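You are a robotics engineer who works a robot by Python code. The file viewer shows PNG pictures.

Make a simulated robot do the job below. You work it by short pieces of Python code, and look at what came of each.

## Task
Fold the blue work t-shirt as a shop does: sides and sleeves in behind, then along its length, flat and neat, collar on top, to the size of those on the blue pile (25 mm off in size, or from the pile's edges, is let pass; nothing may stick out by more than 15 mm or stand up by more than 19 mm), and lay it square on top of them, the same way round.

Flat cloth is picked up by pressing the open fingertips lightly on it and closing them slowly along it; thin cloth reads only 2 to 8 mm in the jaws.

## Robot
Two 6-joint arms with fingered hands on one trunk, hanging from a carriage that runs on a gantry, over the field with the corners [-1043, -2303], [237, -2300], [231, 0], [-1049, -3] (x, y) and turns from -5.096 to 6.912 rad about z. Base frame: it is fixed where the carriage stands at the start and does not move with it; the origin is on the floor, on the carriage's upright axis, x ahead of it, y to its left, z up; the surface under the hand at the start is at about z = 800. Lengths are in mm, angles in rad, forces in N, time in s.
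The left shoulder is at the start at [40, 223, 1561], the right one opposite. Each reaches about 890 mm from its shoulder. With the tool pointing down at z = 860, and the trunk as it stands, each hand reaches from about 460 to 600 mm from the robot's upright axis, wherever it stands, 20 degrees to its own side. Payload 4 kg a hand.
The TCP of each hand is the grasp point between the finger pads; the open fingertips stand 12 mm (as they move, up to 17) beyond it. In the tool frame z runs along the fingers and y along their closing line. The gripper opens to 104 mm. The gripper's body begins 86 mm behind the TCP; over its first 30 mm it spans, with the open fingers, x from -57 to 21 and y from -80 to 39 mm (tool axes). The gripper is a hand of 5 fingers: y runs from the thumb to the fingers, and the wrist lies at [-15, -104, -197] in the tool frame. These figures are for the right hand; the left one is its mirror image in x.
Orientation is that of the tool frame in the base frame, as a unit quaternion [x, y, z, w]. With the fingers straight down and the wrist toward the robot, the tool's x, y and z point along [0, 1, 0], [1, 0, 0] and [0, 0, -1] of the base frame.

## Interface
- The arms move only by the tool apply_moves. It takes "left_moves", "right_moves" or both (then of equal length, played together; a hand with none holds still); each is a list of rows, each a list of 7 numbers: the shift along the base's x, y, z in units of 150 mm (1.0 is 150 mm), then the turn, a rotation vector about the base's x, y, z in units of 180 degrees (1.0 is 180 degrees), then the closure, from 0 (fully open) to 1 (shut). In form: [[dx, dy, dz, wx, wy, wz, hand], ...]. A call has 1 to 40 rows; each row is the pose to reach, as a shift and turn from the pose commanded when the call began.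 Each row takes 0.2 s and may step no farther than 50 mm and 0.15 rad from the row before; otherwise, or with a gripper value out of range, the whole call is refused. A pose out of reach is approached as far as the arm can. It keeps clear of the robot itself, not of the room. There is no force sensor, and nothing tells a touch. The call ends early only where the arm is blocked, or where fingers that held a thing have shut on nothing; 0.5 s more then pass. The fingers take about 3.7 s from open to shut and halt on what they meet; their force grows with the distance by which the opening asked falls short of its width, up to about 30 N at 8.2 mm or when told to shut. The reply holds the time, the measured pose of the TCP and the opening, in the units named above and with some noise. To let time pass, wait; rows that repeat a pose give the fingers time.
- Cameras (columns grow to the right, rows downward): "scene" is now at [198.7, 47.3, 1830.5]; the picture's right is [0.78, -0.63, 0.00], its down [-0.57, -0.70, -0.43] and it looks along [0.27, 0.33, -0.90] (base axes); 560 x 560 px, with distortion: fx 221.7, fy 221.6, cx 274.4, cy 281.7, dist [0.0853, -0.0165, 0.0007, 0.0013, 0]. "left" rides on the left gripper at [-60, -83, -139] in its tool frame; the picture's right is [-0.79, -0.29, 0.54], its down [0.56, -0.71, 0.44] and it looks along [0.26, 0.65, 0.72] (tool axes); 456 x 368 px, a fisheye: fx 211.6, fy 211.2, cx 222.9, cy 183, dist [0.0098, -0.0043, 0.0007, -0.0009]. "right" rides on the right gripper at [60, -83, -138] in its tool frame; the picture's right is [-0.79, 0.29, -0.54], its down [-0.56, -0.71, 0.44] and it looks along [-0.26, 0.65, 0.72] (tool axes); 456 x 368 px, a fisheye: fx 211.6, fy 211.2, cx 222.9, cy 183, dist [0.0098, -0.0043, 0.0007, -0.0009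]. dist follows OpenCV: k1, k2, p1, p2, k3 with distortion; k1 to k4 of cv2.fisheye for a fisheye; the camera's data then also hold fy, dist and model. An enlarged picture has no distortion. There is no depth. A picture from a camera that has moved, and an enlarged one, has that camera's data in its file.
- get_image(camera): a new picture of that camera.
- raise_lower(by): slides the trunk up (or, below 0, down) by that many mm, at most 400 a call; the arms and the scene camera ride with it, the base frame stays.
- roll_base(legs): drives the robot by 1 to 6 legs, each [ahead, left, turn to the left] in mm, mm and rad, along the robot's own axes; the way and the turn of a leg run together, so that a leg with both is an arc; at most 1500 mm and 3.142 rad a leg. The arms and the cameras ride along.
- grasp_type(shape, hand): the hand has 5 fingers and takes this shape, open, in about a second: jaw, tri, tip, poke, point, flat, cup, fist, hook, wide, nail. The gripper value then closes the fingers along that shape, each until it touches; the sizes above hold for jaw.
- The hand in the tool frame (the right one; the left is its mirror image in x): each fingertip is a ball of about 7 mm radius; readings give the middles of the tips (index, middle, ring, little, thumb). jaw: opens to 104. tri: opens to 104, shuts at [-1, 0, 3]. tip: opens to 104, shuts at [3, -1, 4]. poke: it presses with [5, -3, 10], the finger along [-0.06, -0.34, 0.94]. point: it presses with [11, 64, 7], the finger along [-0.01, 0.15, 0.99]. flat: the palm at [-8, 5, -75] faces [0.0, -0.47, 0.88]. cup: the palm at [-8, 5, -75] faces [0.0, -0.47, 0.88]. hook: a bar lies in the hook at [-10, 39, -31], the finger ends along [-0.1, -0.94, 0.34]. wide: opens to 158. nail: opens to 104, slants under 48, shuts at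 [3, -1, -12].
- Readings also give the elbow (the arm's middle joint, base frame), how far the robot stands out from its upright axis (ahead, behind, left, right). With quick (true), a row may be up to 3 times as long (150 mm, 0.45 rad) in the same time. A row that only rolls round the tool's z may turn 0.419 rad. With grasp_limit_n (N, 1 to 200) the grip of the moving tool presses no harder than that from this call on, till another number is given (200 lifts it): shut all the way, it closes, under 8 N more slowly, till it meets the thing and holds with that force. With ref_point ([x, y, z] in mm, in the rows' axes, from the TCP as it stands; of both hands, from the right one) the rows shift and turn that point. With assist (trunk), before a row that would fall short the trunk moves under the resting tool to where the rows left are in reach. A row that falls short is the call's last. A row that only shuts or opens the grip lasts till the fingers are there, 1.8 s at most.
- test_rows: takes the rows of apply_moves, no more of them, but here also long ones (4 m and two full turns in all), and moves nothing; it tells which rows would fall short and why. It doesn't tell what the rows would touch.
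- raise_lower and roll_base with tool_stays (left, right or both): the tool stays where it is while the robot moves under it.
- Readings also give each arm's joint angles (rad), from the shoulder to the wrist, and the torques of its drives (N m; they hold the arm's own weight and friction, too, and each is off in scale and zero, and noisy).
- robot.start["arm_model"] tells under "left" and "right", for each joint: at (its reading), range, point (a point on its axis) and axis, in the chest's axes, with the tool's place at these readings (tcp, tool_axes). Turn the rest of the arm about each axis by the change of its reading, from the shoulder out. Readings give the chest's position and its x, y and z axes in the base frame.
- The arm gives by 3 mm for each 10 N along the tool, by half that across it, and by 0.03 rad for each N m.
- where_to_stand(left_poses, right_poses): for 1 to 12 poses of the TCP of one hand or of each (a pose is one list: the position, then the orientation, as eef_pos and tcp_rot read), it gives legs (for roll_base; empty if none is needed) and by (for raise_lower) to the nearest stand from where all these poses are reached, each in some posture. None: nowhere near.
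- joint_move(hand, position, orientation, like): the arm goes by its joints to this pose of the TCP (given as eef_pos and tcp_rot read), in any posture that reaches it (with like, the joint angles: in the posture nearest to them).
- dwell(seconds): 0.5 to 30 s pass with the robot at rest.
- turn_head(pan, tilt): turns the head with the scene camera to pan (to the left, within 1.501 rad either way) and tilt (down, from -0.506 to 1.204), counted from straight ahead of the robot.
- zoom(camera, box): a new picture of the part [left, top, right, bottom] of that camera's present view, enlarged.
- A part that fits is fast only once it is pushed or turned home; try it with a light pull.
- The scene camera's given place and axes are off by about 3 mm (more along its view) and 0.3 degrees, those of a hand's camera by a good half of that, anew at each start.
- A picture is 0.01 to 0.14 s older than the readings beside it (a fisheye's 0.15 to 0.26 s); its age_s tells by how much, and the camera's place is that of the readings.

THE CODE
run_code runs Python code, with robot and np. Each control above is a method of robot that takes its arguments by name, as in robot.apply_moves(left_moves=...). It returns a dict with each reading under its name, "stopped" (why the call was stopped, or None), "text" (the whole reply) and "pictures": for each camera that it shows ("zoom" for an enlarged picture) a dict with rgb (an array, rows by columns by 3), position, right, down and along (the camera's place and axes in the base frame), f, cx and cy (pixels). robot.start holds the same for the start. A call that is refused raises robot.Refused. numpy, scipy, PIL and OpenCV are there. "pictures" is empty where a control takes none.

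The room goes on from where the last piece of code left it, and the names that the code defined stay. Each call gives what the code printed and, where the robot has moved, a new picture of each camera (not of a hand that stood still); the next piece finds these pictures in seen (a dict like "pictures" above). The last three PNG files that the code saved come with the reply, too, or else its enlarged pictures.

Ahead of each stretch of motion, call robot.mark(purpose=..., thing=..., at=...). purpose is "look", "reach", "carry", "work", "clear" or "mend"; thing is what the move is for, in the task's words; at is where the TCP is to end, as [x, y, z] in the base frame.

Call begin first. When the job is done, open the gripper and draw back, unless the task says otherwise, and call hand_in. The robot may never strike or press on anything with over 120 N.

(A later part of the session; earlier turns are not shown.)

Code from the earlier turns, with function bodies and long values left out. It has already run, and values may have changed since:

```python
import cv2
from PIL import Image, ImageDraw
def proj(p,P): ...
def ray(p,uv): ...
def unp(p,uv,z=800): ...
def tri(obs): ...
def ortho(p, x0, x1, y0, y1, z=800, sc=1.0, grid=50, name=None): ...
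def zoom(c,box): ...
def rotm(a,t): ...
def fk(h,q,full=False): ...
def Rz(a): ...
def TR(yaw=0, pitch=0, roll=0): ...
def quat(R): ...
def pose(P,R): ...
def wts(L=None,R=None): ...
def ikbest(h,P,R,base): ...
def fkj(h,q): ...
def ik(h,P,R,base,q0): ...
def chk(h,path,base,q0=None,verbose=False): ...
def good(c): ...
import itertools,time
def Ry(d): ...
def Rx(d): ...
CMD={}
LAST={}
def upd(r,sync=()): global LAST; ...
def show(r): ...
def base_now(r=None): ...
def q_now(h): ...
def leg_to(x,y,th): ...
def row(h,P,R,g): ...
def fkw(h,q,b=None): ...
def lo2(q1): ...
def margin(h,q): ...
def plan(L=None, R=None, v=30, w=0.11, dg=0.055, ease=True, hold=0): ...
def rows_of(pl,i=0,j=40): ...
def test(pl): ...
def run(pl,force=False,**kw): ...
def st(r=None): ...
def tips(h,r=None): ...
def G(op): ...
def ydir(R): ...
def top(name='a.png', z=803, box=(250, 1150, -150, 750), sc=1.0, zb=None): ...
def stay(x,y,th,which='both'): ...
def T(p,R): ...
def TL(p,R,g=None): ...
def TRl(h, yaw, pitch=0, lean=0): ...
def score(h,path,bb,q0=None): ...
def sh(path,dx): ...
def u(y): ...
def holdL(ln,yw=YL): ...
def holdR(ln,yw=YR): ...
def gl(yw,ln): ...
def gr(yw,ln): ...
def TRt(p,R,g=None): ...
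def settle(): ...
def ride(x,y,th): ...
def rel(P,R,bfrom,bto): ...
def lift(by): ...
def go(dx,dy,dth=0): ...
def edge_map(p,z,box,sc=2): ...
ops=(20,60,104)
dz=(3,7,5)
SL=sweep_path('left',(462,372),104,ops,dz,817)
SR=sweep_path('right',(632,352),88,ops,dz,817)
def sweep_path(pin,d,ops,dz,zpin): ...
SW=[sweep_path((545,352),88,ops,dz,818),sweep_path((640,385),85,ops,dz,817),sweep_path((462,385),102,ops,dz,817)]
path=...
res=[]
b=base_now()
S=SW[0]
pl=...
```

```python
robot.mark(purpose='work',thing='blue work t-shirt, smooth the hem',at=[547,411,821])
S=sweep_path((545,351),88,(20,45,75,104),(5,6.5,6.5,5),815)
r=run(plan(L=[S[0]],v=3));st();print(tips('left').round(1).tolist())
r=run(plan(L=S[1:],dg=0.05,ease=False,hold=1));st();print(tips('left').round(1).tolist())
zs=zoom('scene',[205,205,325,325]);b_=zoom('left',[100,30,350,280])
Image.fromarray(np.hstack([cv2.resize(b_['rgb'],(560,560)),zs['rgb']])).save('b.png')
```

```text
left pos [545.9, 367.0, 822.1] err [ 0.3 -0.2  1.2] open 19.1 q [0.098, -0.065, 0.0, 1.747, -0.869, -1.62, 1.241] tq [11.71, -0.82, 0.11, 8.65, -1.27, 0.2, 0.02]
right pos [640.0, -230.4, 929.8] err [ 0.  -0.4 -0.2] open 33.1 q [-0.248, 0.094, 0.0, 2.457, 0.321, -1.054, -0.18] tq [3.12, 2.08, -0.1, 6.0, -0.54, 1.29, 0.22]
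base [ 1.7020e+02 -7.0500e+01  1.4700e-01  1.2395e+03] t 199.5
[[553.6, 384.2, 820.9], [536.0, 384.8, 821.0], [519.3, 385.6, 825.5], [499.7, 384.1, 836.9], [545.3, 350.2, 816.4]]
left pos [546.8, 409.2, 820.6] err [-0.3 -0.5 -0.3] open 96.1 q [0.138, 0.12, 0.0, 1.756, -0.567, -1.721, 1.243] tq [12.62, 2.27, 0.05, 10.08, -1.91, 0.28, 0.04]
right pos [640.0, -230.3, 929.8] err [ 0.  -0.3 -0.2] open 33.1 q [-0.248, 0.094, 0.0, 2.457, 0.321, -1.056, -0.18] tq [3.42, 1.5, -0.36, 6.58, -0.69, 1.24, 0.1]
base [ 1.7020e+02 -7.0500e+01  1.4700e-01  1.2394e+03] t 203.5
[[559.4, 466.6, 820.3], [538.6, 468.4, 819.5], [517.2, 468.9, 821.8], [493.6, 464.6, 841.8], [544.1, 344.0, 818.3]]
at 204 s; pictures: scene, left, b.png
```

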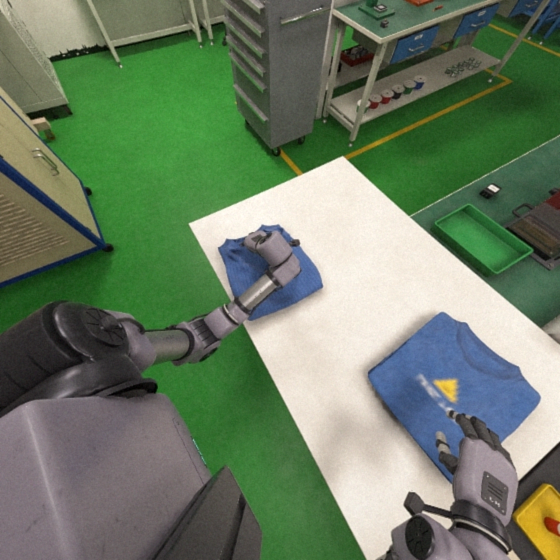

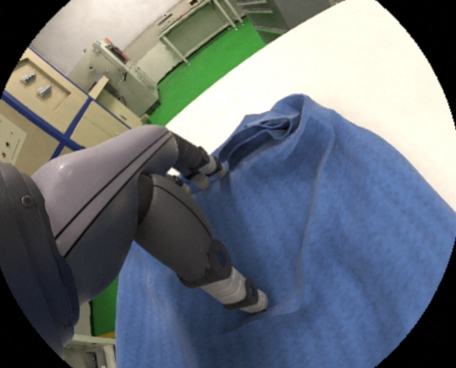

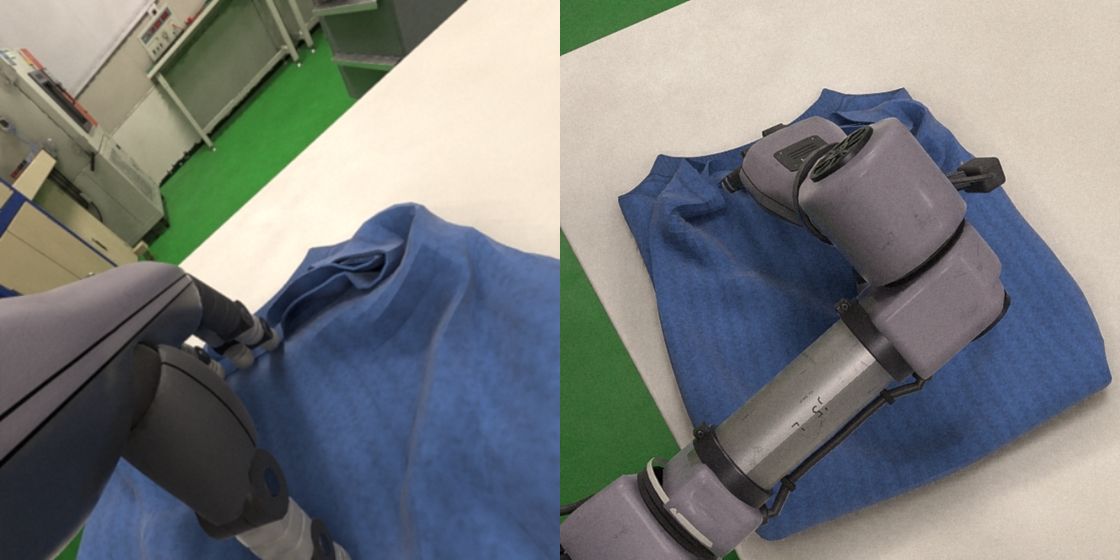

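```python
fm=np.array(LAST['left_fingertips'][1])
def TF(p,R,g=None): return (np.array(p,float)-R@fm,R,g)
pl=plan(L=[TF((538,478,820),TR(88,-2.5)),TF((540,540,818.5),TR(88,-3)),TF((545,545,885),TR(88,0))],v=14);print(test(pl))
r=run(pl);st()
zs=zoom('scene',[205,205,325,325]);b_=zoom('left',[130,100,400,368])
Image.fromarray(np.hstack([cv2.resize(b_['rgb'],(560,560)),zs['rgb']])).save('b.png')
ortho(zs,350,730,160,600,z=820,sc=2,name='a.png');
```

```text
['every row is in reach']
left pos [553.0, 485.6, 888.8] err [-0.1 -0.3 -0.1] open 102.8 q [0.255, 0.405, 0.0, 1.785, -0.239, -1.876, 1.223] tq [14.31, 6.93, 0.02, 9.39, -1.69, 0.24, 0.03]
right pos [639.9, -230.2, 929.7] err [-0.1 -0.2 -0.3] open 33.1 q [-0.248, 0.094, 0.0, 2.457, 0.321, -1.054, -0.18] tq [3.41, 0.97, -0.28, 6.6, -0.68, 1.3, 0.23]
base [ 1.7010e+02 -7.0400e+01  1.4800e-01  1.2394e+03] t 208.3
at 208 s; pictures: scene, left, b.png, a.png
```

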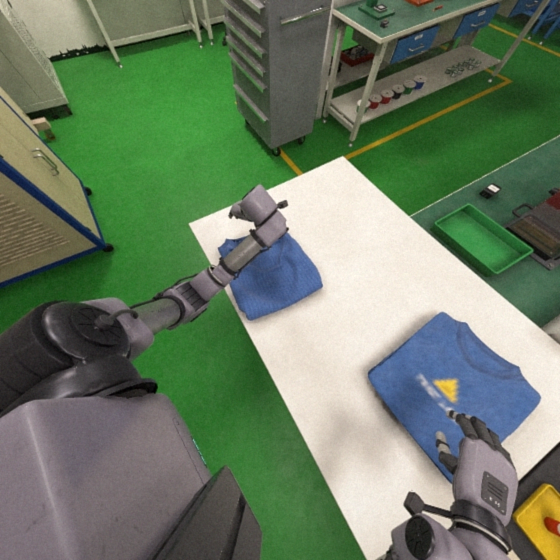

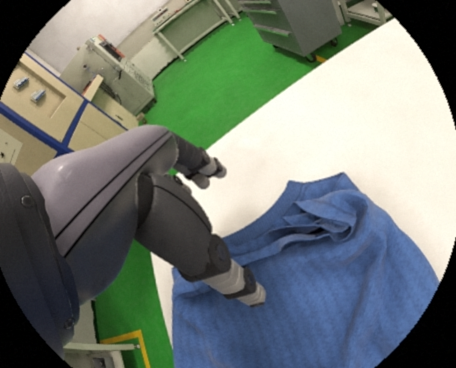

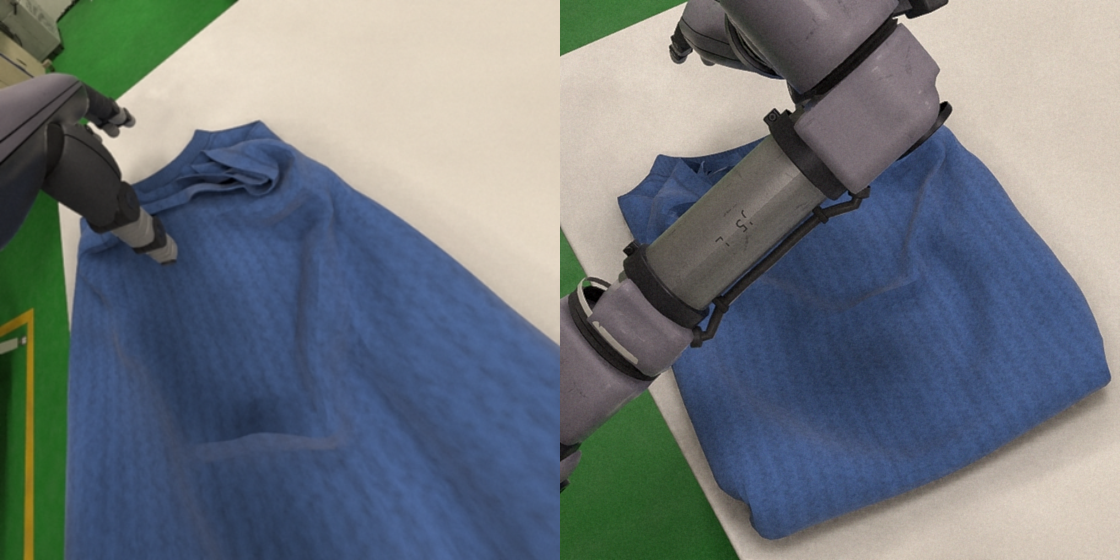

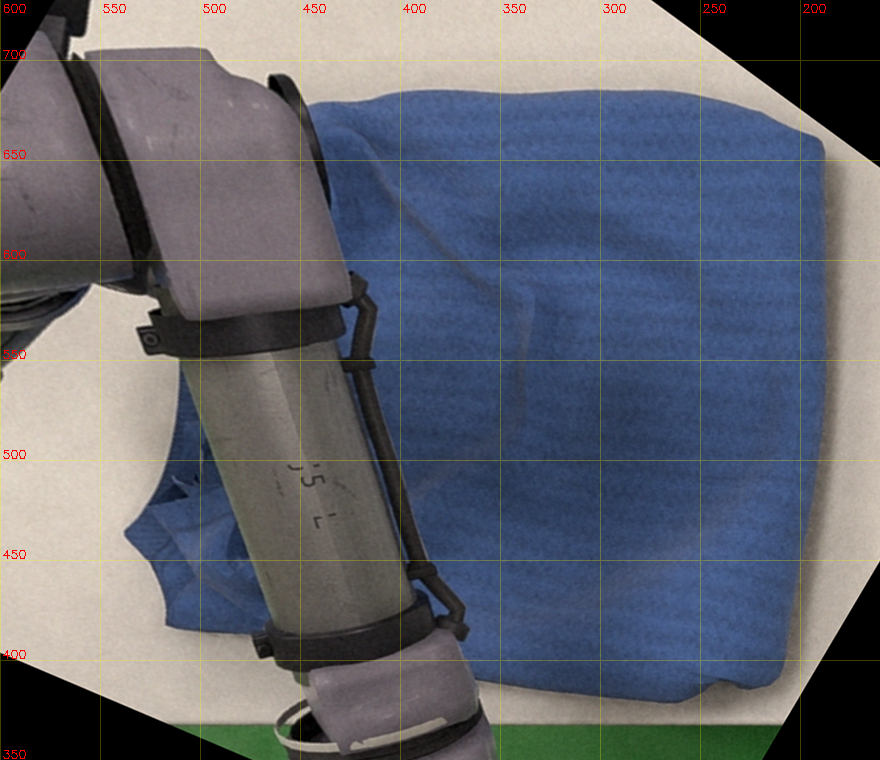

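```python
ortho(seen['left'],400,720,380,580,z=822,sc=3,name='a.png',grid=20)
b_=zoom('left',[260,150,400,290]);Image.fromarray(b_['rgb']).save('b.png')
```

```text
at 208 s; pictures: a.png, b.png
```

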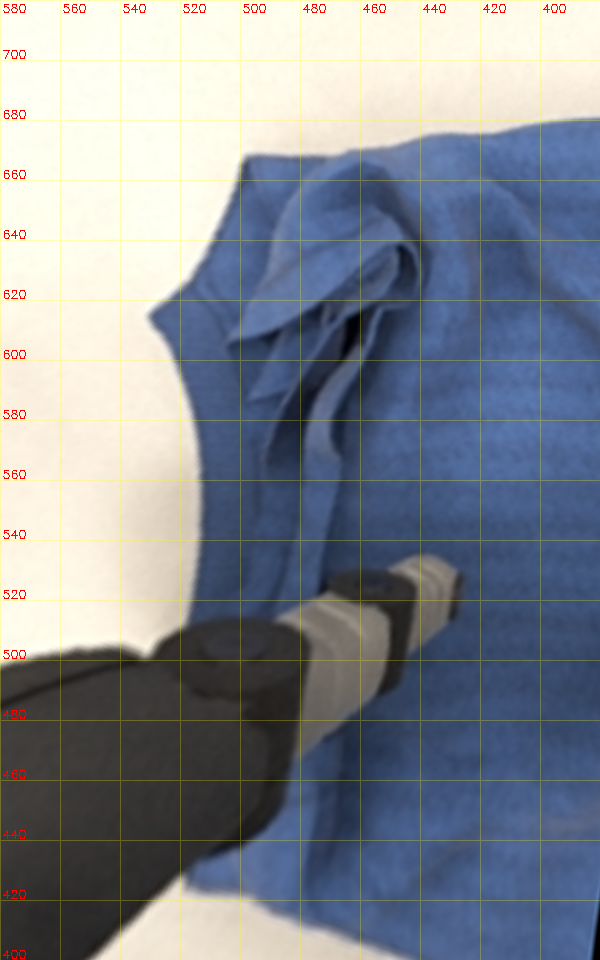

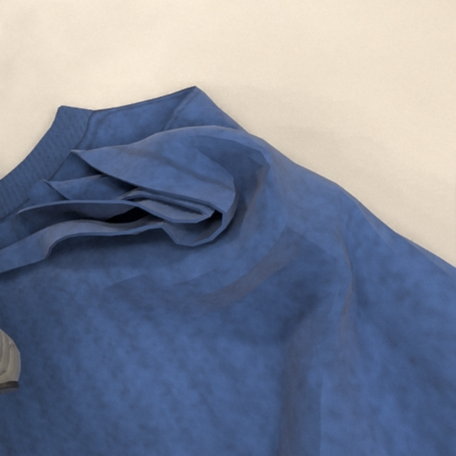

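```python
def do_sweep(pin,d,zpin,ext,zend,via=None,dz=(5,7,7,5)):
    S=sweep_path(pin,d,(16,45,75,104),dz,zpin)
    W=([via] if via else [])+[(S[0][0]+[0,0,40],S[0][1],G(30)),(S[0][0]+[0,0,12],S[0][1],S[0][2]),S[0]]
    pl=plan(L=W,v=25,hold=1);print(test(pl));r=run(pl);st();print(tips('left').round(1).tolist())
    r=run(plan(L=S[1:],dg=0.05,ease=False,hold=1));print(tips('left').round(1).tolist())
    f0=tips('left')[1];f0[2]=zend+1.5;f1=f0+ext*u(d);f1[2]=zend
    fm=np.array(LAST['left_fingertips'][1])
    TFl=lambda p,R:(p-R@fm,R,None)
    pl=plan(L=[TFl(f0+8*u(d),TR(d,-2.5)),TFl(f1,TR(d,-3)),TFl(f1+[0,0,65],TR(d,2))],v=14);print(test(pl));r=run(pl);st()
robot.mark(purpose='work',thing='blue work t-shirt, smooth far hem corner',at=[650,490,820])
do_sweep((616,400),68,815.5,42,817.5)
zs=zoom('scene',[205,205,325,325]);b_=zoom('left',[130,100,400,368])
Image.fromarray(np.hstack([cv2.resize(b_['rgb'],(560,560)),zs['rgb']])).save('b.png')
ortho(seen['left'],400,720,340,580,z=818,sc=2.5,name='a.png',grid=20);
```

```text
['every row is in reach']
left pos [621.5, 412.2, 821.3] err [ 0.2 -0.9 -0. ] open 13.8 q [0.195, 0.077, 0.0, 1.623, -0.635, -1.372, 1.03] tq [14.05, 2.26, 0.06, 10.41, -1.97, 0.49, 0.06]
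right pos [639.8, -230.3, 929.5] err [-0.2 -0.3 -0.5] open 33.1 q [-0.248, 0.094, 0.0, 2.457, 0.321, -1.056, -0.18] tq [3.6, 2.34, 0.07, 6.73, -0.66, 1.26, 0.34]
base [ 1.7020e+02 -7.0500e+01  1.4800e-01  1.2393e+03] t 212.6
[[628.9, 413.5, 820.8], [614.9, 420.7, 821.8], [599.3, 428.7, 821.9], [581.8, 435.5, 835.0], [621.3, 409.7, 824.6]]
[[671.1, 504.3, 821.5], [651.1, 512.9, 820.1], [631.6, 520.7, 823.8], [607.5, 524.3, 842.1], [614.3, 394.4, 818.3]]
['every row is in reach']
left pos [654.4, 492.5, 885.1] err [ 0.4 -0.6  0.5] open 100.5 q [0.45, 0.316, 0.0, 1.506, -0.255, -1.559, 0.908] tq [18.74, 5.04, 0.05, 9.98, -1.81, 0.45, 0.03]
right pos [640.0, -230.3, 929.8] err [ 0.  -0.3 -0.2] open 33.1 q [-0.248, 0.094, 0.0, 2.457, 0.321, -1.054, -0.18] tq [3.51, 1.26, 0.26, 6.78, -0.67, 1.25, 0.24]
base [ 1.7020e+02 -7.0400e+01  1.4800e-01  1.2394e+03] t 219.0
at 219 s; pictures: scene, left, b.png, a.png
```

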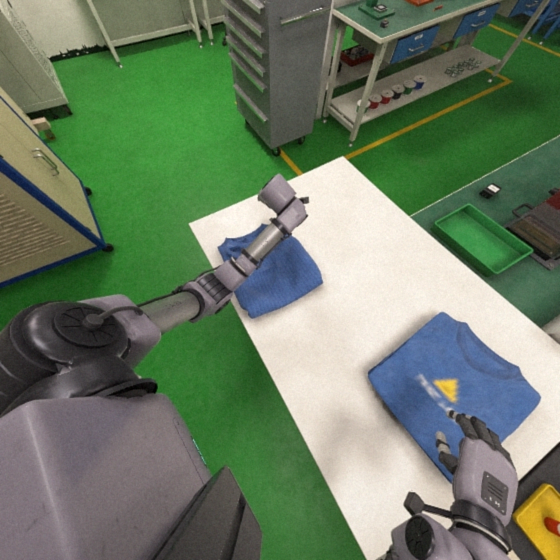

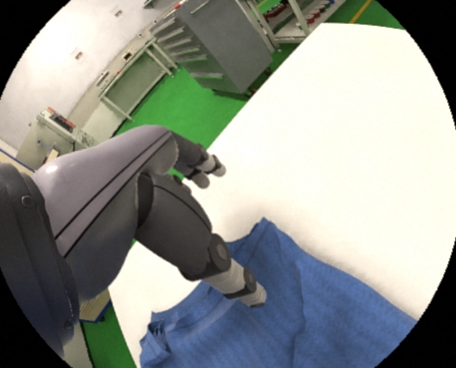

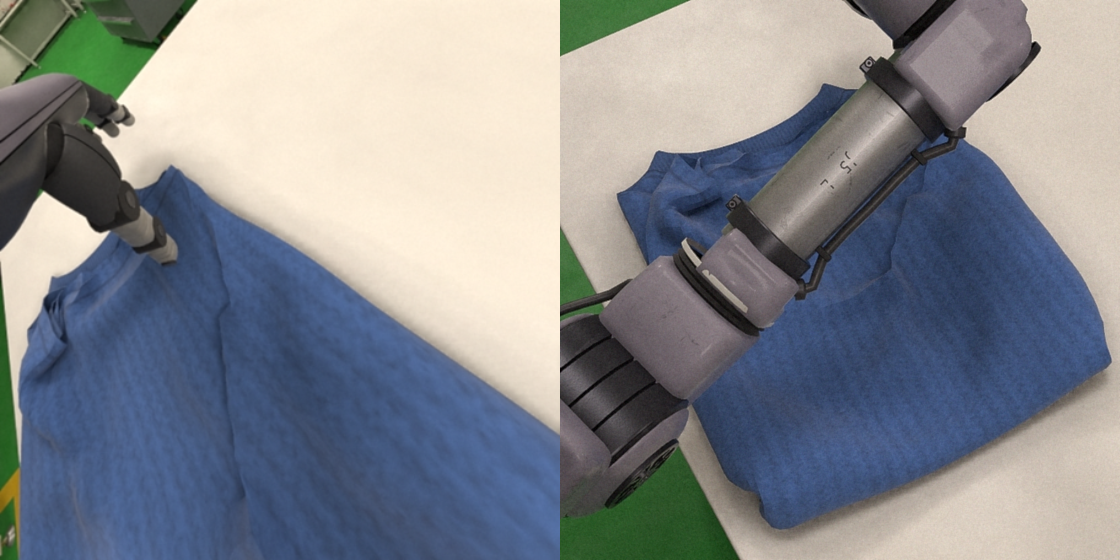

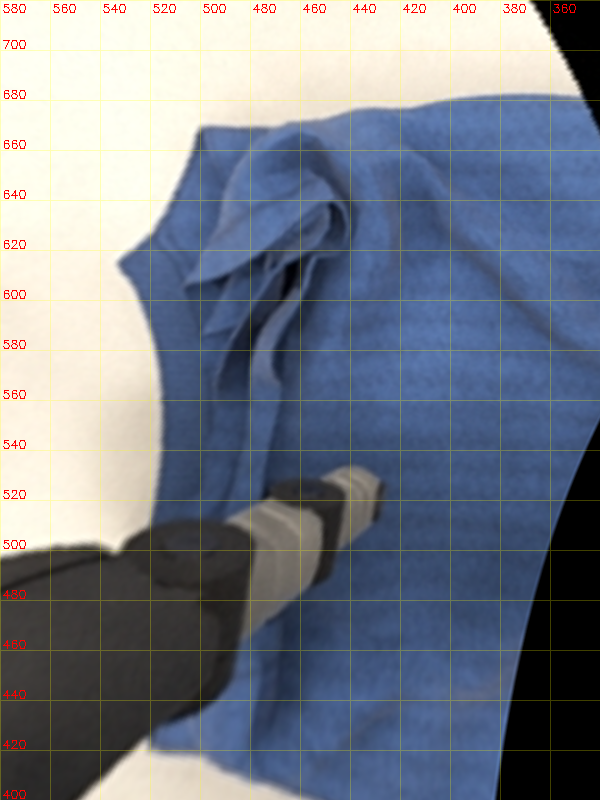

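```python
zs=zoom('scene',[210,222,270,282]);b_=zoom('left',[125,290,205,368])
ortho(zs,380,560,420,580,z=822,sc=4,name='a.png',grid=20)
Image.fromarray(np.hstack([cv2.resize(b_['rgb'],(560,560)),zs['rgb']])).save('b.png')
```

```text
at 219 s; pictures: a.png, b.png
```

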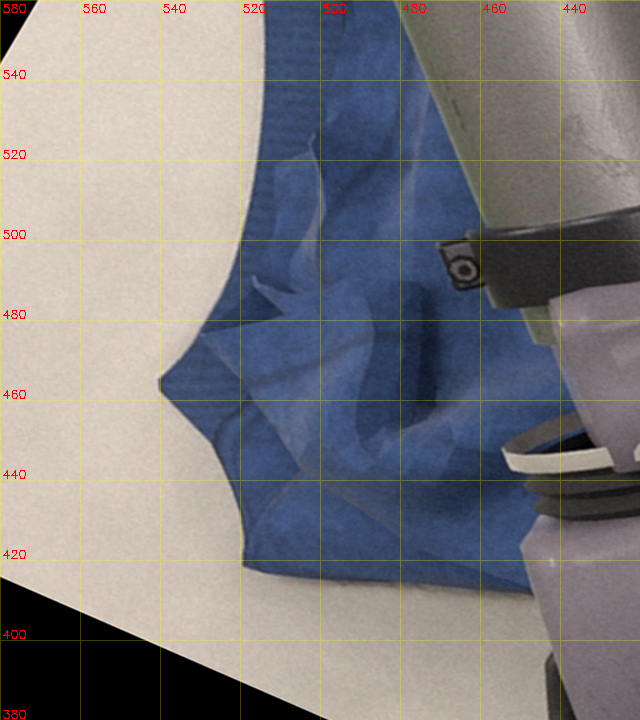

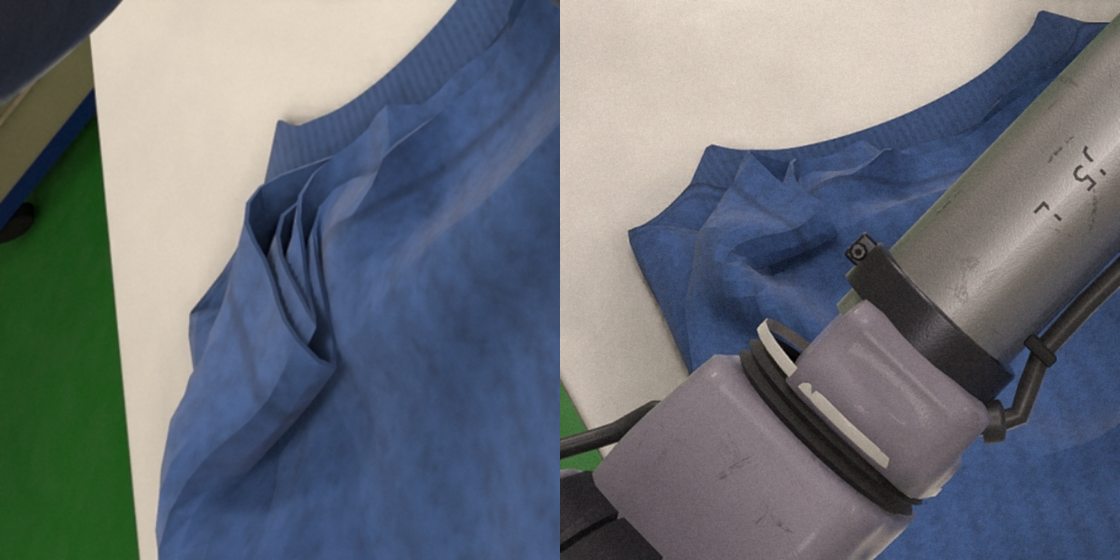

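```python
def sweep_thumb(pin,d,ops,dz,zpin):
    out=[]
    for op,z in zip(ops,dz):
        sep=op+14;Rm=TR(d-180,-np.degrees(np.arcsin((z-0.8)/sep)));tip=np.array([0,sep/2,3.8])
        out.append((np.array([pin[0],pin[1],zpin])-Rm@tip,Rm,G(op)))
    return out
robot.mark(purpose='work',thing='blue work t-shirt, smooth near hem corner',at=[485,478,820])
d=137
S=sweep_thumb((528,436),d,(24,50,78,104),(3,6,6,3),816)
W=[((600,475,890),TR(15,0),G(65)),(S[0][0]+[0,0,45],S[0][1],G(32)),(S[0][0]+[0,0,12],S[0][1],S[0][2]),S[0]]
print(chk('left',[x[:2] for x in W+S],base_now(),q_now('left')))
pl=plan(L=W,v=25,w=0.14,hold=1);print(test(pl));r=run(pl);st();print(tips('left').round(1).tolist())
r=run(plan(L=S[1:],dg=0.05,ease=False,hold=1));print(tips('left').round(1).tolist())
thL=np.array(LAST['left_fingertips'][4]);f0=tips('left')[4];f0[2]=818;f1=f0+48*u(d);f1[2]=816.5
pl=plan(L=[TL(f0+8*u(d),TR(d-180,3.5)),TL(f1,TR(d-180,4.5)),TL(f1+[0,0,65],TR(d-180,2))],v=14);print(test(pl));r=run(pl);st()
zs=zoom('scene',[205,205,325,325])
ortho(zs,350,730,160,600,z=815,sc=2,name='a.png');
```

```text
[0.0, 0.63, 999, 0.91, 1.75]
['every row is in reach']
left pos [514.2, 448.0, 820.8] err [-0.1 -0.8 -0.1] open 22.1 q [-0.108, 1.042, 0.0, 1.787, 1.442, -1.14, -0.801] tq [9.53, 13.35, 0.15, 6.62, -0.62, 0.48, 0.06]
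right pos [639.9, -230.3, 929.7] err [-0.1 -0.3 -0.3] open 33.1 q [-0.248, 0.094, 0.0, 2.457, 0.321, -1.054, -0.18] tq [3.1, 2.6, -0.02, 6.19, -0.67, 1.2, 0.18]
base [ 1.7010e+02 -7.0500e+01  1.4800e-01  1.2394e+03] t 223.5
[[520.0, 432.6, 816.4], [532.8, 444.6, 816.9], [542.1, 458.2, 819.8], [556.2, 472.3, 831.7], [503.6, 456.9, 820.5]]
[[520.9, 426.3, 818.1], [534.8, 443.0, 815.6], [549.0, 458.0, 818.8], [562.2, 479.0, 838.3], [438.5, 517.9, 822.0]]
['left hand would fall short: row 7, 8, 9, 10 (row 7: joint 4 at its end (1 is at the shoulder); short by 14.0 mm and 0.017 rad; the last pose is in reach with the trunk moved by 50.0 mm; with assist the robot looks for a place from which the rows are in reach)']
NOT RUN ['left hand would fall short: row 7, 8, 9, 10 (row 7: joint 4 at its end (1 is at the shoulder); short by 14.0 mm and 0.017 rad; the last pose is in reach with the trunk moved by 50.0 mm; with assist the robot looks for a place from which the rows are in reach)']
Traceback (most recent call last):
  File "code105", line 16, in <module>
    pl=plan(L=[TL(f0+8*u(d),TR(d-180,3.5)),TL(f1,TR(d-180,4.5)),TL(f1+[0,0,65],TR(d-180,2))],v=14);print(test(pl));r=run(pl);st()
                                                                                                                     ~~~^^^^
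  File "code19", line 37, in run
    print('NOT RUN',t);raise RuntimeError('short')
                       ^^^^^^^^^^^^^^^^^^^^^^^^^^^
RuntimeError: short
at 228 s; pictures: scene, left
```

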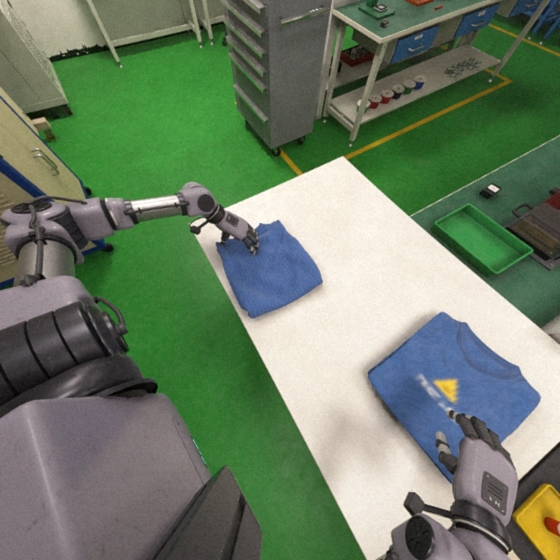

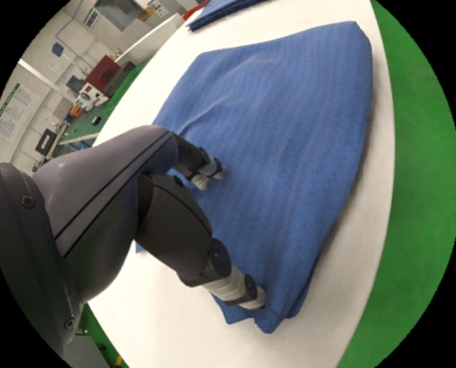

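```python
W=[TL(f0+8*u(d),TR(-38,3.5)),TL(f0+42*u(d)+[0,0,-1.5],TR(-15,4.5)),TL(f0+42*u(d)+[5,-5,65],TR(-10,4))]
print(chk('left',[x[:2] for x in W],base_now(),q_now('left'),True))
pl=plan(L=W,v=14);print(test(pl));r=run(pl);st()
zs=zoom('scene',[205,205,325,325])
ortho(zs,350,730,160,600,z=815,sc=2,name='a.png');
```

```text
left [482. 485. 822.] [-0.41  1.39  1.72  1.99 -0.71 -1.06] 0.2 elb [ 130.  491. 1170.] wr [ 400.  568. 1013.]
left [468. 531. 822.] [-0.77  1.73  1.58  2.86 -0.3  -1.43] 7.4 elb [ 186.  501. 1258.] wr [ 363.  581. 1006.]
left [475. 531. 888.] [-0.62  1.75  1.59  2.56 -0.41 -1.01] 45.1 elb [ 216.  495. 1294.] wr [ 407.  599. 1061.]
[45.1, 0.0, 1169, 0.3, 1.58]
['left hand would fall short: row 5, 6, 7, 8, 9, 10, 11 (row 5: joint 4 at its end (1 is at the shoulder); short by 7.0 mm and 0.052 rad; the last pose is in reach with the trunk moved by 100.0 mm; with assist the robot looks for a place from which the rows are in reach)']
NOT RUN ['left hand would fall short: row 5, 6, 7, 8, 9, 10, 11 (row 5: joint 4 at its end (1 is at the shoulder); short by 7.0 mm and 0.052 rad; the last pose is in reach with the trunk moved by 100.0 mm; with assist the robot looks for a place from which the rows are in reach)']
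Traceback (most recent call last):
  File "code106", line 4, in <module>
    pl=plan(L=W,v=14);print(test(pl));r=run(pl);st()
                                        ~~~^^^^
  File "code19", line 37, in run
    print('NOT RUN',t);raise RuntimeError('short')
                       ^^^^^^^^^^^^^^^^^^^^^^^^^^^
RuntimeError: short
at 230 s; pictures: scene, left
```

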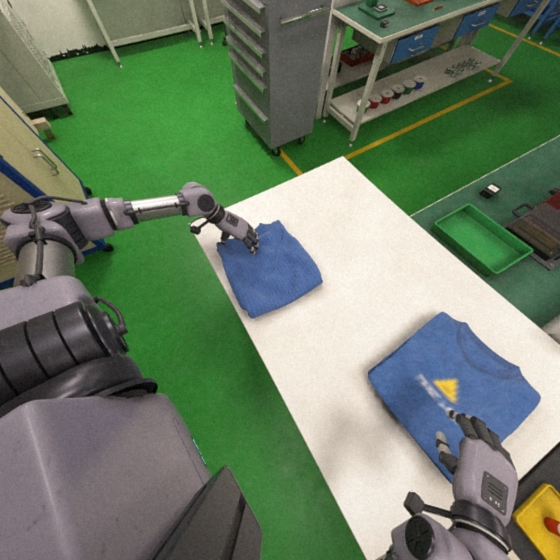

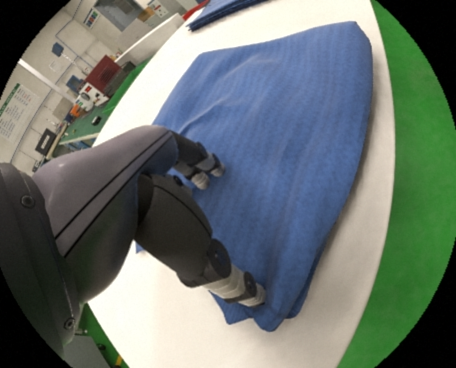

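```python
pl=plan(L=[TL(f0,TR(-46,3.5))],v=10);print(test(pl));r=run(pl)
r=go(-30,29);st()
P=CMD['left']['P']
pl=plan(L=[(P+[5,-8,25],TR(-48,0),None),((520,400,890),TR(-45,0),None)],v=25);print(test(pl));r=run(pl);st()
zs=zoom('scene',[205,205,335,335])
ortho(zs,350,730,160,600,z=815,sc=2,name='a.png');
```

```text
['every row is in reach']
left pos [453.1, 500.9, 822.2] err [0. 0. 0.] open 99.4 q [-0.304, 1.29, 0.0, 1.702, 1.906, -0.895, -1.126] tq [9.48, 13.69, -0.01, 3.92, -0.21, 0.27, -0.01]
right pos [610.3, -202.3, 929.6] err [0. 0. 0.] open 33.1 q [-0.248, 0.094, 0.0, 2.457, 0.321, -1.054, -0.18] tq [3.13, 1.92, 0.2, 6.01, -0.61, 1.29, 0.1]
base [ 1.4060e+02 -4.2400e+01  1.4700e-01  1.2394e+03] t 233.8
['every row is in reach']
left pos [520.6, 399.9, 889.9] err [ 0.6 -0.1 -0.1] open 99.4 q [0.01, 0.974, 0.0, 2.009, 1.367, -1.271, -0.567] tq [11.88, 10.82, 0.11, 6.12, -0.71, 0.55, -0.09]
right pos [610.6, -202.3, 929.9] err [0.3 0.  0.3] open 33.1 q [-0.248, 0.094, 0.0, 2.457, 0.321, -1.056, -0.18] tq [2.96, 2.33, 0.15, 6.11, -0.51, 1.32, 0.21]
base [ 1.4080e+02 -4.2400e+01  1.4700e-01  1.2394e+03] t 235.9
at 236 s; pictures: scene, right, left, a.png
```

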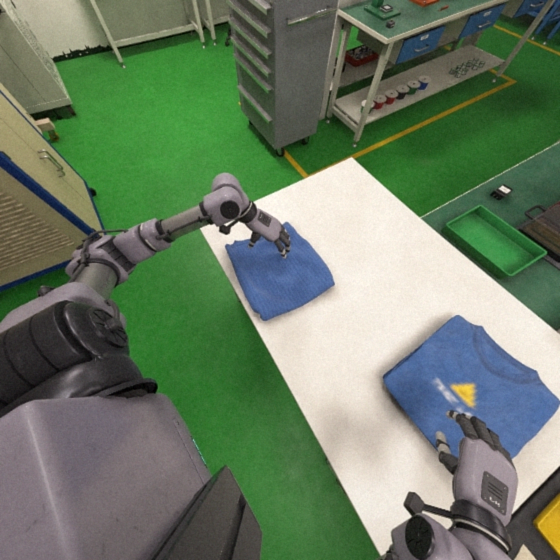

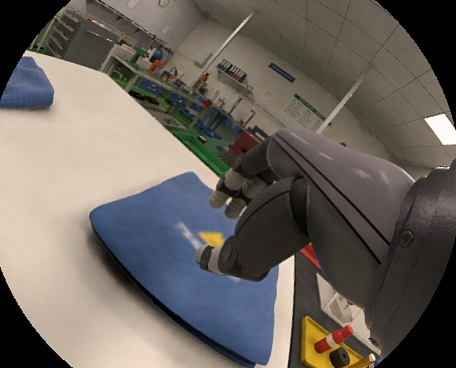

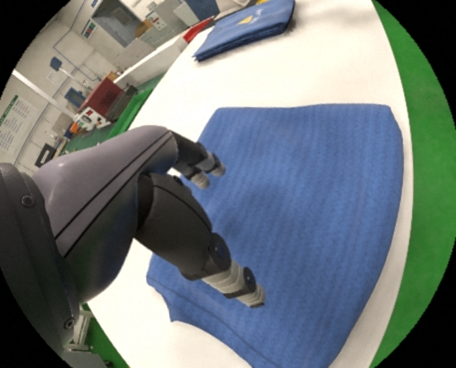

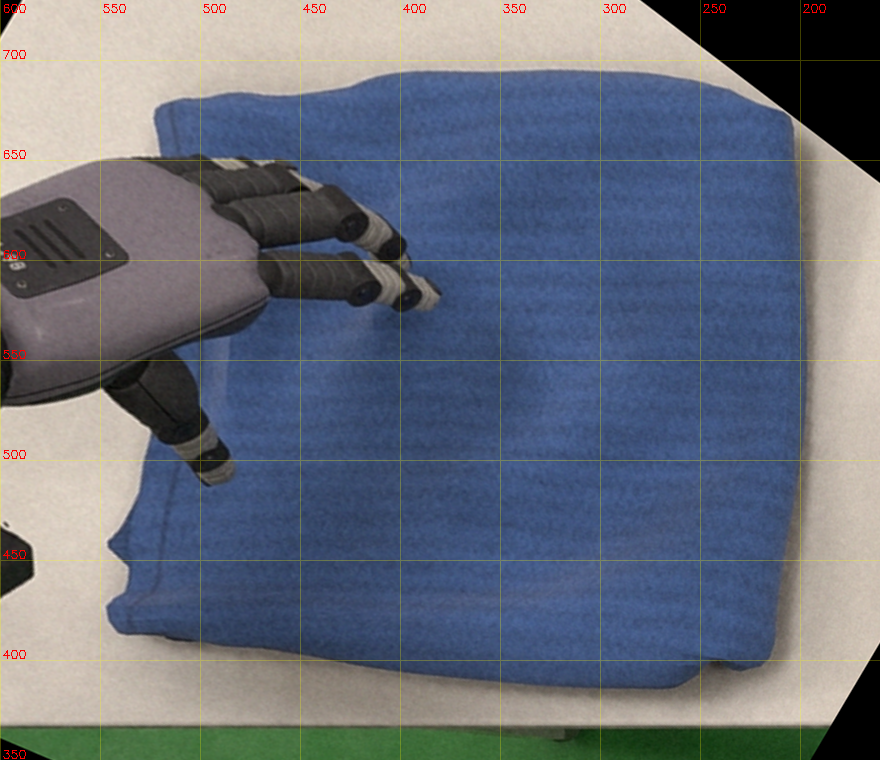

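```python
def allsol(h,P,R,bb):
    out=[]
    for q0 in ([0.2,0.2,1.5,0,-0.8,0],[0.2,0.2,1.5,0,0.6,0],[0.2,0.2,1.5,1.3,-0.4,-1.3],[0.2,0.2,1.5,-1.3,-0.4,1.3]):
        q,e,pts=ik(h,P,R,bb,q0)
        if e<1 and not any(np.allclose(q,o[0],atol=0.05) for o in out): out.append((q,pts))
    return out
yc=100
for ph in (50,60):
  for bb in [(-330,-5,0.12,1100),(-260,-5,0.14,1100),(-260,-5,0.14,1050)]:
    for h,sg in (('left',1),('right',-1)):
        for q,pts in allsol(h,(342,yc+sg*109,810),TR(-sg*10,ph),bb): print(ph,bb,h,q.round(2),'elb',pts[2].round(),'wr',pts[4].round(),round(margin(h,q),2))
```

```text
50 (-330, -5, 0.12, 1100) left [ 0.34 -0.19  1.66  0.42 -0.56 -0.55] elb [-170.  174.  791.] wr [130. 262. 857.] 0.01
50 (-330, -5, 0.12, 1100) left [ 0.35  0.05  1.38 -2.11  0.37  2.17] elb [-174.  255.  787.] wr [130. 262. 857.] 0.25
50 (-260, -5, 0.14, 1100) left [ 0.16 -0.24  1.91  0.43 -0.66 -0.6 ] elb [-159.  153.  774.] wr [130. 262. 857.] -0.05
50 (-260, -5, 0.14, 1100) left [ 0.17  0.08  1.65 -2.23  0.43  2.35] elb [-169.  262.  767.] wr [130. 262. 857.] 0.27
50 (-260, -5, 0.14, 1050) left [ 0.22 -0.27  1.99  0.33 -0.79 -0.52] elb [-139.  145.  732.] wr [130. 262. 857.] -0.08
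50 (-260, -5, 0.14, 1050) left [ 0.23  0.13  1.78 -2.45  0.56  2.64] elb [-153.  279.  724.] wr [130. 262. 857.] 0.32
60 (-330, -5, 0.12, 1100) left [ 0.29 -0.14  1.65  0.78 -0.38 -0.85] elb [-185.  188.  782.] wr [125. 262. 818.] 0.05
60 (-330, -5, 0.12, 1100) left [ 0.32 -0.07  1.28 -1.28  0.29  1.23] elb [-180.  212.  783.] wr [125. 262. 818.] 0.12
60 (-260, -5, 0.14, 1100) left [ 0.11 -0.18  1.89  0.75 -0.47 -0.84] elb [-178.  169.  767.] wr [125. 262. 818.] 0.01
60 (-260, -5, 0.14, 1100) left [ 0.13 -0.06  1.52 -1.47  0.31  1.44] elb [-177.  212.  763.] wr [125. 262. 818.] 0.13
60 (-260, -5, 0.14, 1050) left [ 0.15 -0.23  1.98  0.57 -0.57 -0.69] elb [-161.  156.  723.] wr [125. 262. 818.] -0.04
60 (-260, -5, 0.14, 1050) left [ 0.16  0.03  1.65 -1.89  0.33  1.98] elb [-168.  243.  715.] wr [125. 262. 818.] 0.22
at 236 s; pictures: none, as the robot has not moved
```

```python
yc=100;res=[]
for ph,yi,bx,th,cz in itertools.product((50,60),(20,30,40),(-330,-250),(0.14,0.2),(1060,1130)):
    bb=(bx,-5,th,cz);o=[]
    for h,sg in (('left',1),('right',-1)):
        q,e,pts=ik(h,(342,yc+sg*109,810),TR(-sg*yi+np.degrees(th)*0.5,ph),bb,[0.2,0.1,1.6,0.8,-0.6,-0.8]);o.append((q,e,margin(h,q)))
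    res.append((round(min(min(x[2],abs(x[0][4])-0.3) if x[1]<1 else -1 for x in o),2),ph,yi,bb,o[0][0].round(2),o[1][0].round(2)))
res.sort(key=lambda x:-x[0]);print(*res[:14],sep='\n')
```

```text
(np.float64(0.29), 60, 40, (-330, -5, 0.2, 1130), array([ 0.51,  0.05,  1.27,  1.58, -0.8 , -1.4 ]), array([ 0.27,  0.1 ,  1.62,  1.43, -0.61, -1.19]))
(np.float64(0.26), 60, 40, (-330, -5, 0.2, 1060), array([ 0.52,  0.02,  1.47,  1.36, -0.82, -1.11]), array([ 0.3 ,  0.07,  1.78,  1.15, -0.67, -0.88]))
(np.float64(0.25), 60, 40, (-250, -5, 0.2, 1130), array([ 0.25,  0.09,  1.64,  1.5 , -0.8 , -1.23]), array([ 0.04,  0.06,  1.91,  1.29, -0.61, -1.08]))
(np.float64(0.23), 50, 40, (-330, -5, 0.2, 1060), array([ 0.56, -0.02,  1.51,  1.06, -0.94, -0.89]), array([ 0.35,  0.03,  1.81,  0.86, -0.85, -0.66]))
(np.float64(0.23), 50, 40, (-330, -5, 0.2, 1130), array([ 0.52, -0.  ,  1.36,  1.21, -0.87, -1.11]), array([ 0.3 ,  0.04,  1.68,  1.02, -0.74, -0.87]))
(np.float64(0.2), 60, 40, (-330, -5, 0.14, 1130), array([ 0.48,  0.13,  1.31,  1.64, -0.8 , -1.38]), array([ 0.3 ,  0.01,  1.58,  1.36, -0.64, -1.21]))
(np.float64(0.2), 60, 40, (-250, -5, 0.2, 1060), array([ 0.29,  0.06,  1.82,  1.29, -0.84, -0.96]), array([ 0.08,  0.01,  2.06,  1.03, -0.71, -0.8 ]))
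(np.float64(0.18), 50, 40, (-250, -5, 0.2, 1130), array([ 0.28,  0.03,  1.72,  1.16, -0.91, -0.97]), array([ 0.07, -0.01,  1.97,  0.92, -0.78, -0.8 ]))
(np.float64(0.17), 60, 40, (-330, -5, 0.14, 1060), array([ 0.49,  0.11,  1.51,  1.42, -0.8 , -1.09]), array([ 0.33, -0.03,  1.74,  1.1 , -0.71, -0.92]))
(np.float64(0.16), 60, 30, (-330, -5, 0.2, 1130), array([ 0.42, -0.03,  1.42,  1.38, -0.62, -1.29]), array([ 0.21, -0.02,  1.7 ,  1.14, -0.46, -1.06]))
(np.float64(0.15), 50, 40, (-330, -5, 0.14, 1130), array([ 0.49,  0.08,  1.41,  1.27, -0.86, -1.08]), array([ 0.33, -0.05,  1.64,  0.97, -0.76, -0.91]))
(np.float64(0.15), 50, 40, (-250, -5, 0.2, 1060), array([ 0.33,  0.01,  1.86,  1.02, -1.  , -0.76]), array([ 0.15, -0.04,  2.1 ,  0.77, -0.93, -0.61]))
(np.float64(0.15), 60, 40, (-250, -5, 0.14, 1130), array([ 0.22,  0.18,  1.67,  1.59, -0.75, -1.23]), array([ 0.07, -0.04,  1.88,  1.24, -0.67, -1.12]))
(np.float64(0.14), 50, 40, (-330, -5, 0.14, 1060), array([ 0.53,  0.07,  1.56,  1.12, -0.93, -0.86]), array([ 0.38, -0.08,  1.77,  0.81, -0.88, -0.71]))
at 236 s; pictures: none, as the robot has not moved
```

```python
b=base_now()
ROT=[((540,372,820),TR(-45,0.5)),((528,345,820),TR(-20,0.5)),((515,318,820),TR(10,0.5)),((505,295,820),TR(48,0.5))]
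print(chk('left',ROT,b,q_now('left'),True))
robot.mark(purpose='reach',thing='blue work t-shirt, middle of the packet',at=[540,372,819])
pl=plan(L=[((540,372,845),TR(-45,0.5),None),((540,372,825),None,None),((540,372,818.5),None,None)],v=14);print(test(pl));r=run(pl);st();print(tips('left').round(1).tolist())
```

```text
left [540 372 820] [ 0.06  0.66  1.89  1.12 -1.38 -0.7 ] 0.0 elb [163. 399. 969.] wr [ 476.  458. 1016.]
left [528 345 820] [-0.09  0.53  2.1   0.7  -1.29 -0.22] 0.0 elb [125. 355. 940.] wr [ 433.  395. 1016.]
left [515 318 820] [-0.13  0.15  2.18  0.09 -1.39  0.11] 0.1 elb [125. 232. 898.] wr [ 408.  314. 1016.]
left [505 295 820] [-0.09 -0.26  2.08 -0.61 -1.4   0.52] 0.0 elb [160.  97. 905.] wr [ 423.  226. 1016.]
[0.1, -0.07, 898, 1.29, 1.89]
['every row is in reach']
left pos [540.4, 371.6, 819.1] err [ 0.4 -0.4  0.6] open 99.6 q [0.059, 0.654, 0.0, 1.887, 1.122, -1.375, -0.703] tq [10.83, 8.73, 0.03, 8.92, -0.42, 0.46, 0.02]
right pos [610.6, -202.2, 929.8] err [0.3 0.1 0.2] open 33.1 q [-0.248, 0.094, 0.0, 2.457, 0.321, -1.054, -0.18] tq [3.06, 2.18, -0.38, 7.01, -0.62, 1.41, 0.19]
base [ 1.4080e+02 -4.2300e+01  1.4700e-01  1.2395e+03] t 237.7
[[574.1, 321.9, 817.7], [589.3, 337.5, 815.2], [604.0, 352.1, 818.3], [617.5, 373.2, 837.6], [497.6, 413.9, 818.1]]
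at 238 s; pictures: scene, left
```

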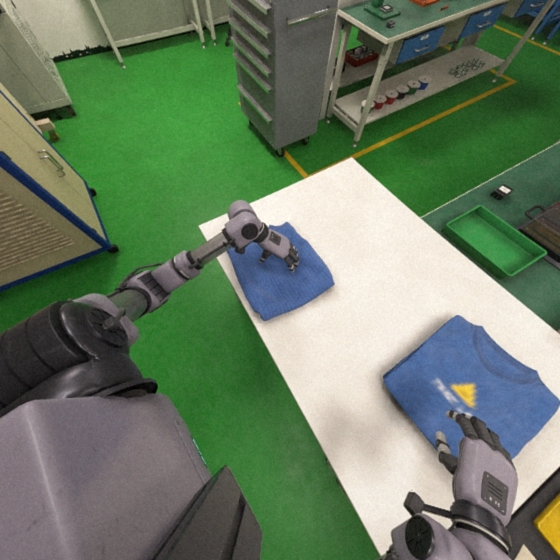

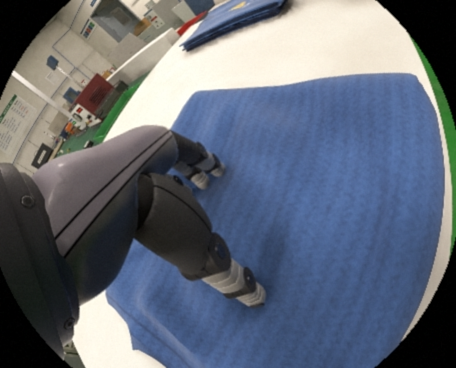

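```python
robot.mark(purpose='carry',thing='blue work t-shirt, turn the packet collar end toward me',at=[520,335,816])
r=run(plan(L=[((540,372,816),TR(-45,1.6),None)],v=3));st();print(tips('left').round(1).tolist())
r=run(plan(L=[((532,355,816),TR(-5,1.6),None)],v=10,w=0.06));st();print(tips('left').round(1).tolist())
ZT=top(box=(280,780,100,620),sc=1.5,z=815)
```

```text
left pos [540.8, 371.7, 817.7] err [ 0.8 -0.3  1.7] open 97.3 q [0.047, 0.665, 0.0, 1.887, 1.138, -1.346, -0.714] tq [10.56, 7.99, 0.12, 7.92, -0.8, 0.35, -0.04]
right pos [610.6, -202.2, 929.7] err [0.3 0.1 0.1] open 33.1 q [-0.248, 0.094, 0.0, 2.457, 0.321, -1.054, -0.18] tq [2.87, 1.76, -0.15, 6.36, -0.67, 1.23, 0.19]
base [ 1.4080e+02 -4.2300e+01  1.4700e-01  1.2395e+03] t 238.4
[[574.5, 322.0, 817.3], [589.8, 337.6, 814.9], [604.4, 352.2, 818.1], [617.6, 373.4, 837.4], [498.0, 414.0, 815.6]]
left pos [532.3, 355.1, 817.8] err [0.3 0.1 1.8] open 99.4 q [-0.119, 0.445, 0.0, 2.103, 0.475, -1.255, -0.005] tq [7.62, 5.85, 0.15, 9.24, -1.11, 0.43, 0.14]
right pos [610.7, -202.0, 929.8] err [0.4 0.3 0.2] open 33.1 q [-0.248, 0.094, 0.0, 2.457, 0.321, -1.054, -0.18] tq [3.49, 2.89, -0.19, 6.48, -0.63, 1.34, 0.2]
base [ 1.4090e+02 -4.2200e+01  1.4700e-01  1.2394e+03] t 241.5
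[[589.9, 338.2, 817.5], [593.1, 358.9, 816.0], [593.7, 380.6, 818.4], [590.4, 405.3, 837.7], [468.9, 360.9, 816.6]]
at 241 s; pictures: scene, left, a.png
```

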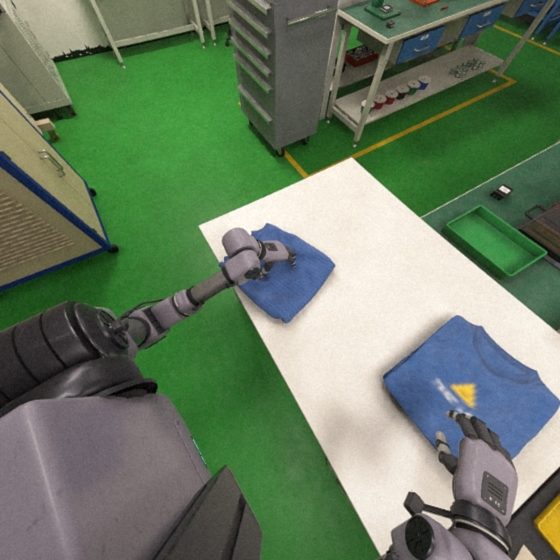

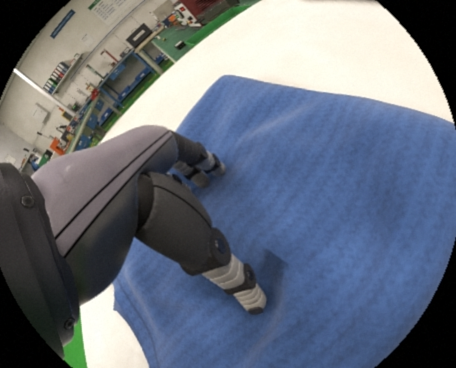

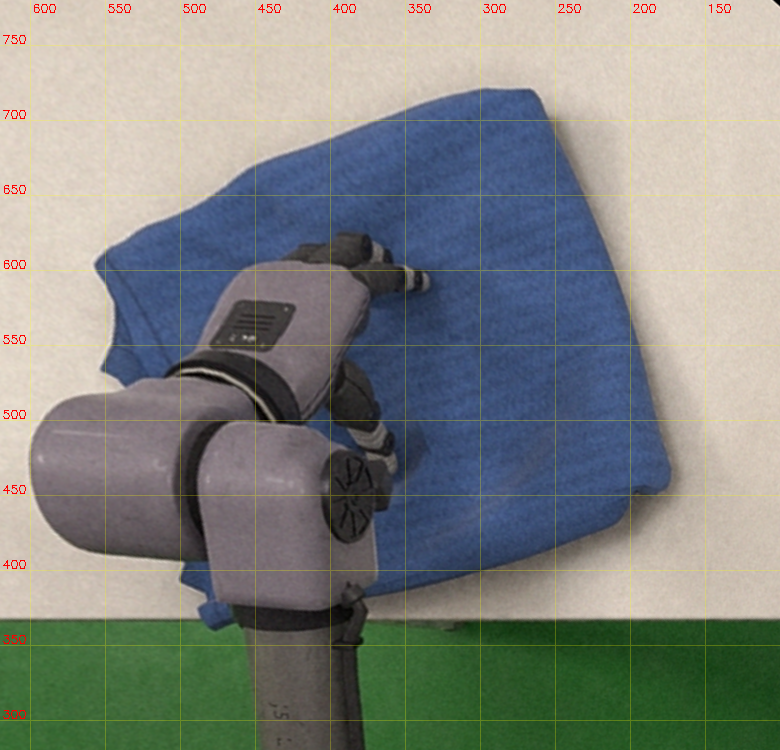

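```python
r=run(plan(L=[((532,355,815.3),TR(-5,2.8),None)],v=3));st();print(tips('left').round(1).tolist())
W=[((532,372,815.3),TR(25,2.8),None)]
print(chk('left',[x[:2] for x in W]+[((530,395,815.3),TR(68,2.8))],base_now(),q_now('left'),True))
r=run(plan(L=W,v=10,w=0.06));st();print(tips('left').round(1).tolist())
ZT=top(box=(280,780,100,620),sc=1.5,z=815)
```

```text
left pos [532.5, 355.0, 817.2] err [0.5 0.  1.9] open 98.7 q [-0.129, 0.456, 0.0, 2.105, 0.485, -1.229, 0.0] tq [7.76, 5.1, 0.12, 8.21, -0.81, 0.21, 0.05]
right pos [610.9, -202.1, 929.9] err [0.6 0.2 0.3] open 33.1 q [-0.248, 0.094, 0.0, 2.457, 0.321, -1.054, -0.18] tq [3.36, 1.32, -0.76, 6.25, -0.74, 1.29, 0.16]
base [ 1.4110e+02 -4.2200e+01  1.4700e-01  1.2394e+03] t 242.2
[[590.1, 338.1, 817.8], [592.7, 359.3, 815.7], [593.9, 380.4, 818.4], [590.4, 405.2, 837.6], [468.7, 362.3, 814.9]]
left [532. 372. 815.] [-0.1   0.23  2.07 -0.02 -1.31  0.39] 0.0 elb [134. 261. 903.] wr [ 422.  337. 1007.]
left [530. 395. 815.] [ 0.05  0.03  1.86 -0.55 -1.53  0.95] 0.0 elb [195. 203. 898.] wr [ 473.  295. 1007.]
[0.0, 0.22, 897, 1.31, 1.86]
left pos [532.3, 372.3, 817.0] err [0.3 0.3 1.7] open 99.4 q [-0.096, 0.229, 0.0, 2.072, -0.021, -1.316, 0.382] tq [7.15, 2.66, 0.01, 8.83, -1.11, 0.3, 0.03]
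right pos [610.6, -202.1, 929.7] err [0.3 0.2 0.1] open 33.1 q [-0.248, 0.094, 0.0, 2.457, 0.321, -1.054, -0.18] tq [3.69, 2.79, -0.02, 7.2, -0.63, 1.31, 0.19]
base [ 1.4080e+02 -4.2300e+01  1.4700e-01  1.2394e+03] t 244.7
[[590.6, 386.5, 817.8], [582.2, 406.2, 815.8], [572.7, 425.1, 818.6], [557.1, 444.7, 837.9], [472.8, 344.9, 815.0]]
at 245 s; pictures: scene, left, a.png
```

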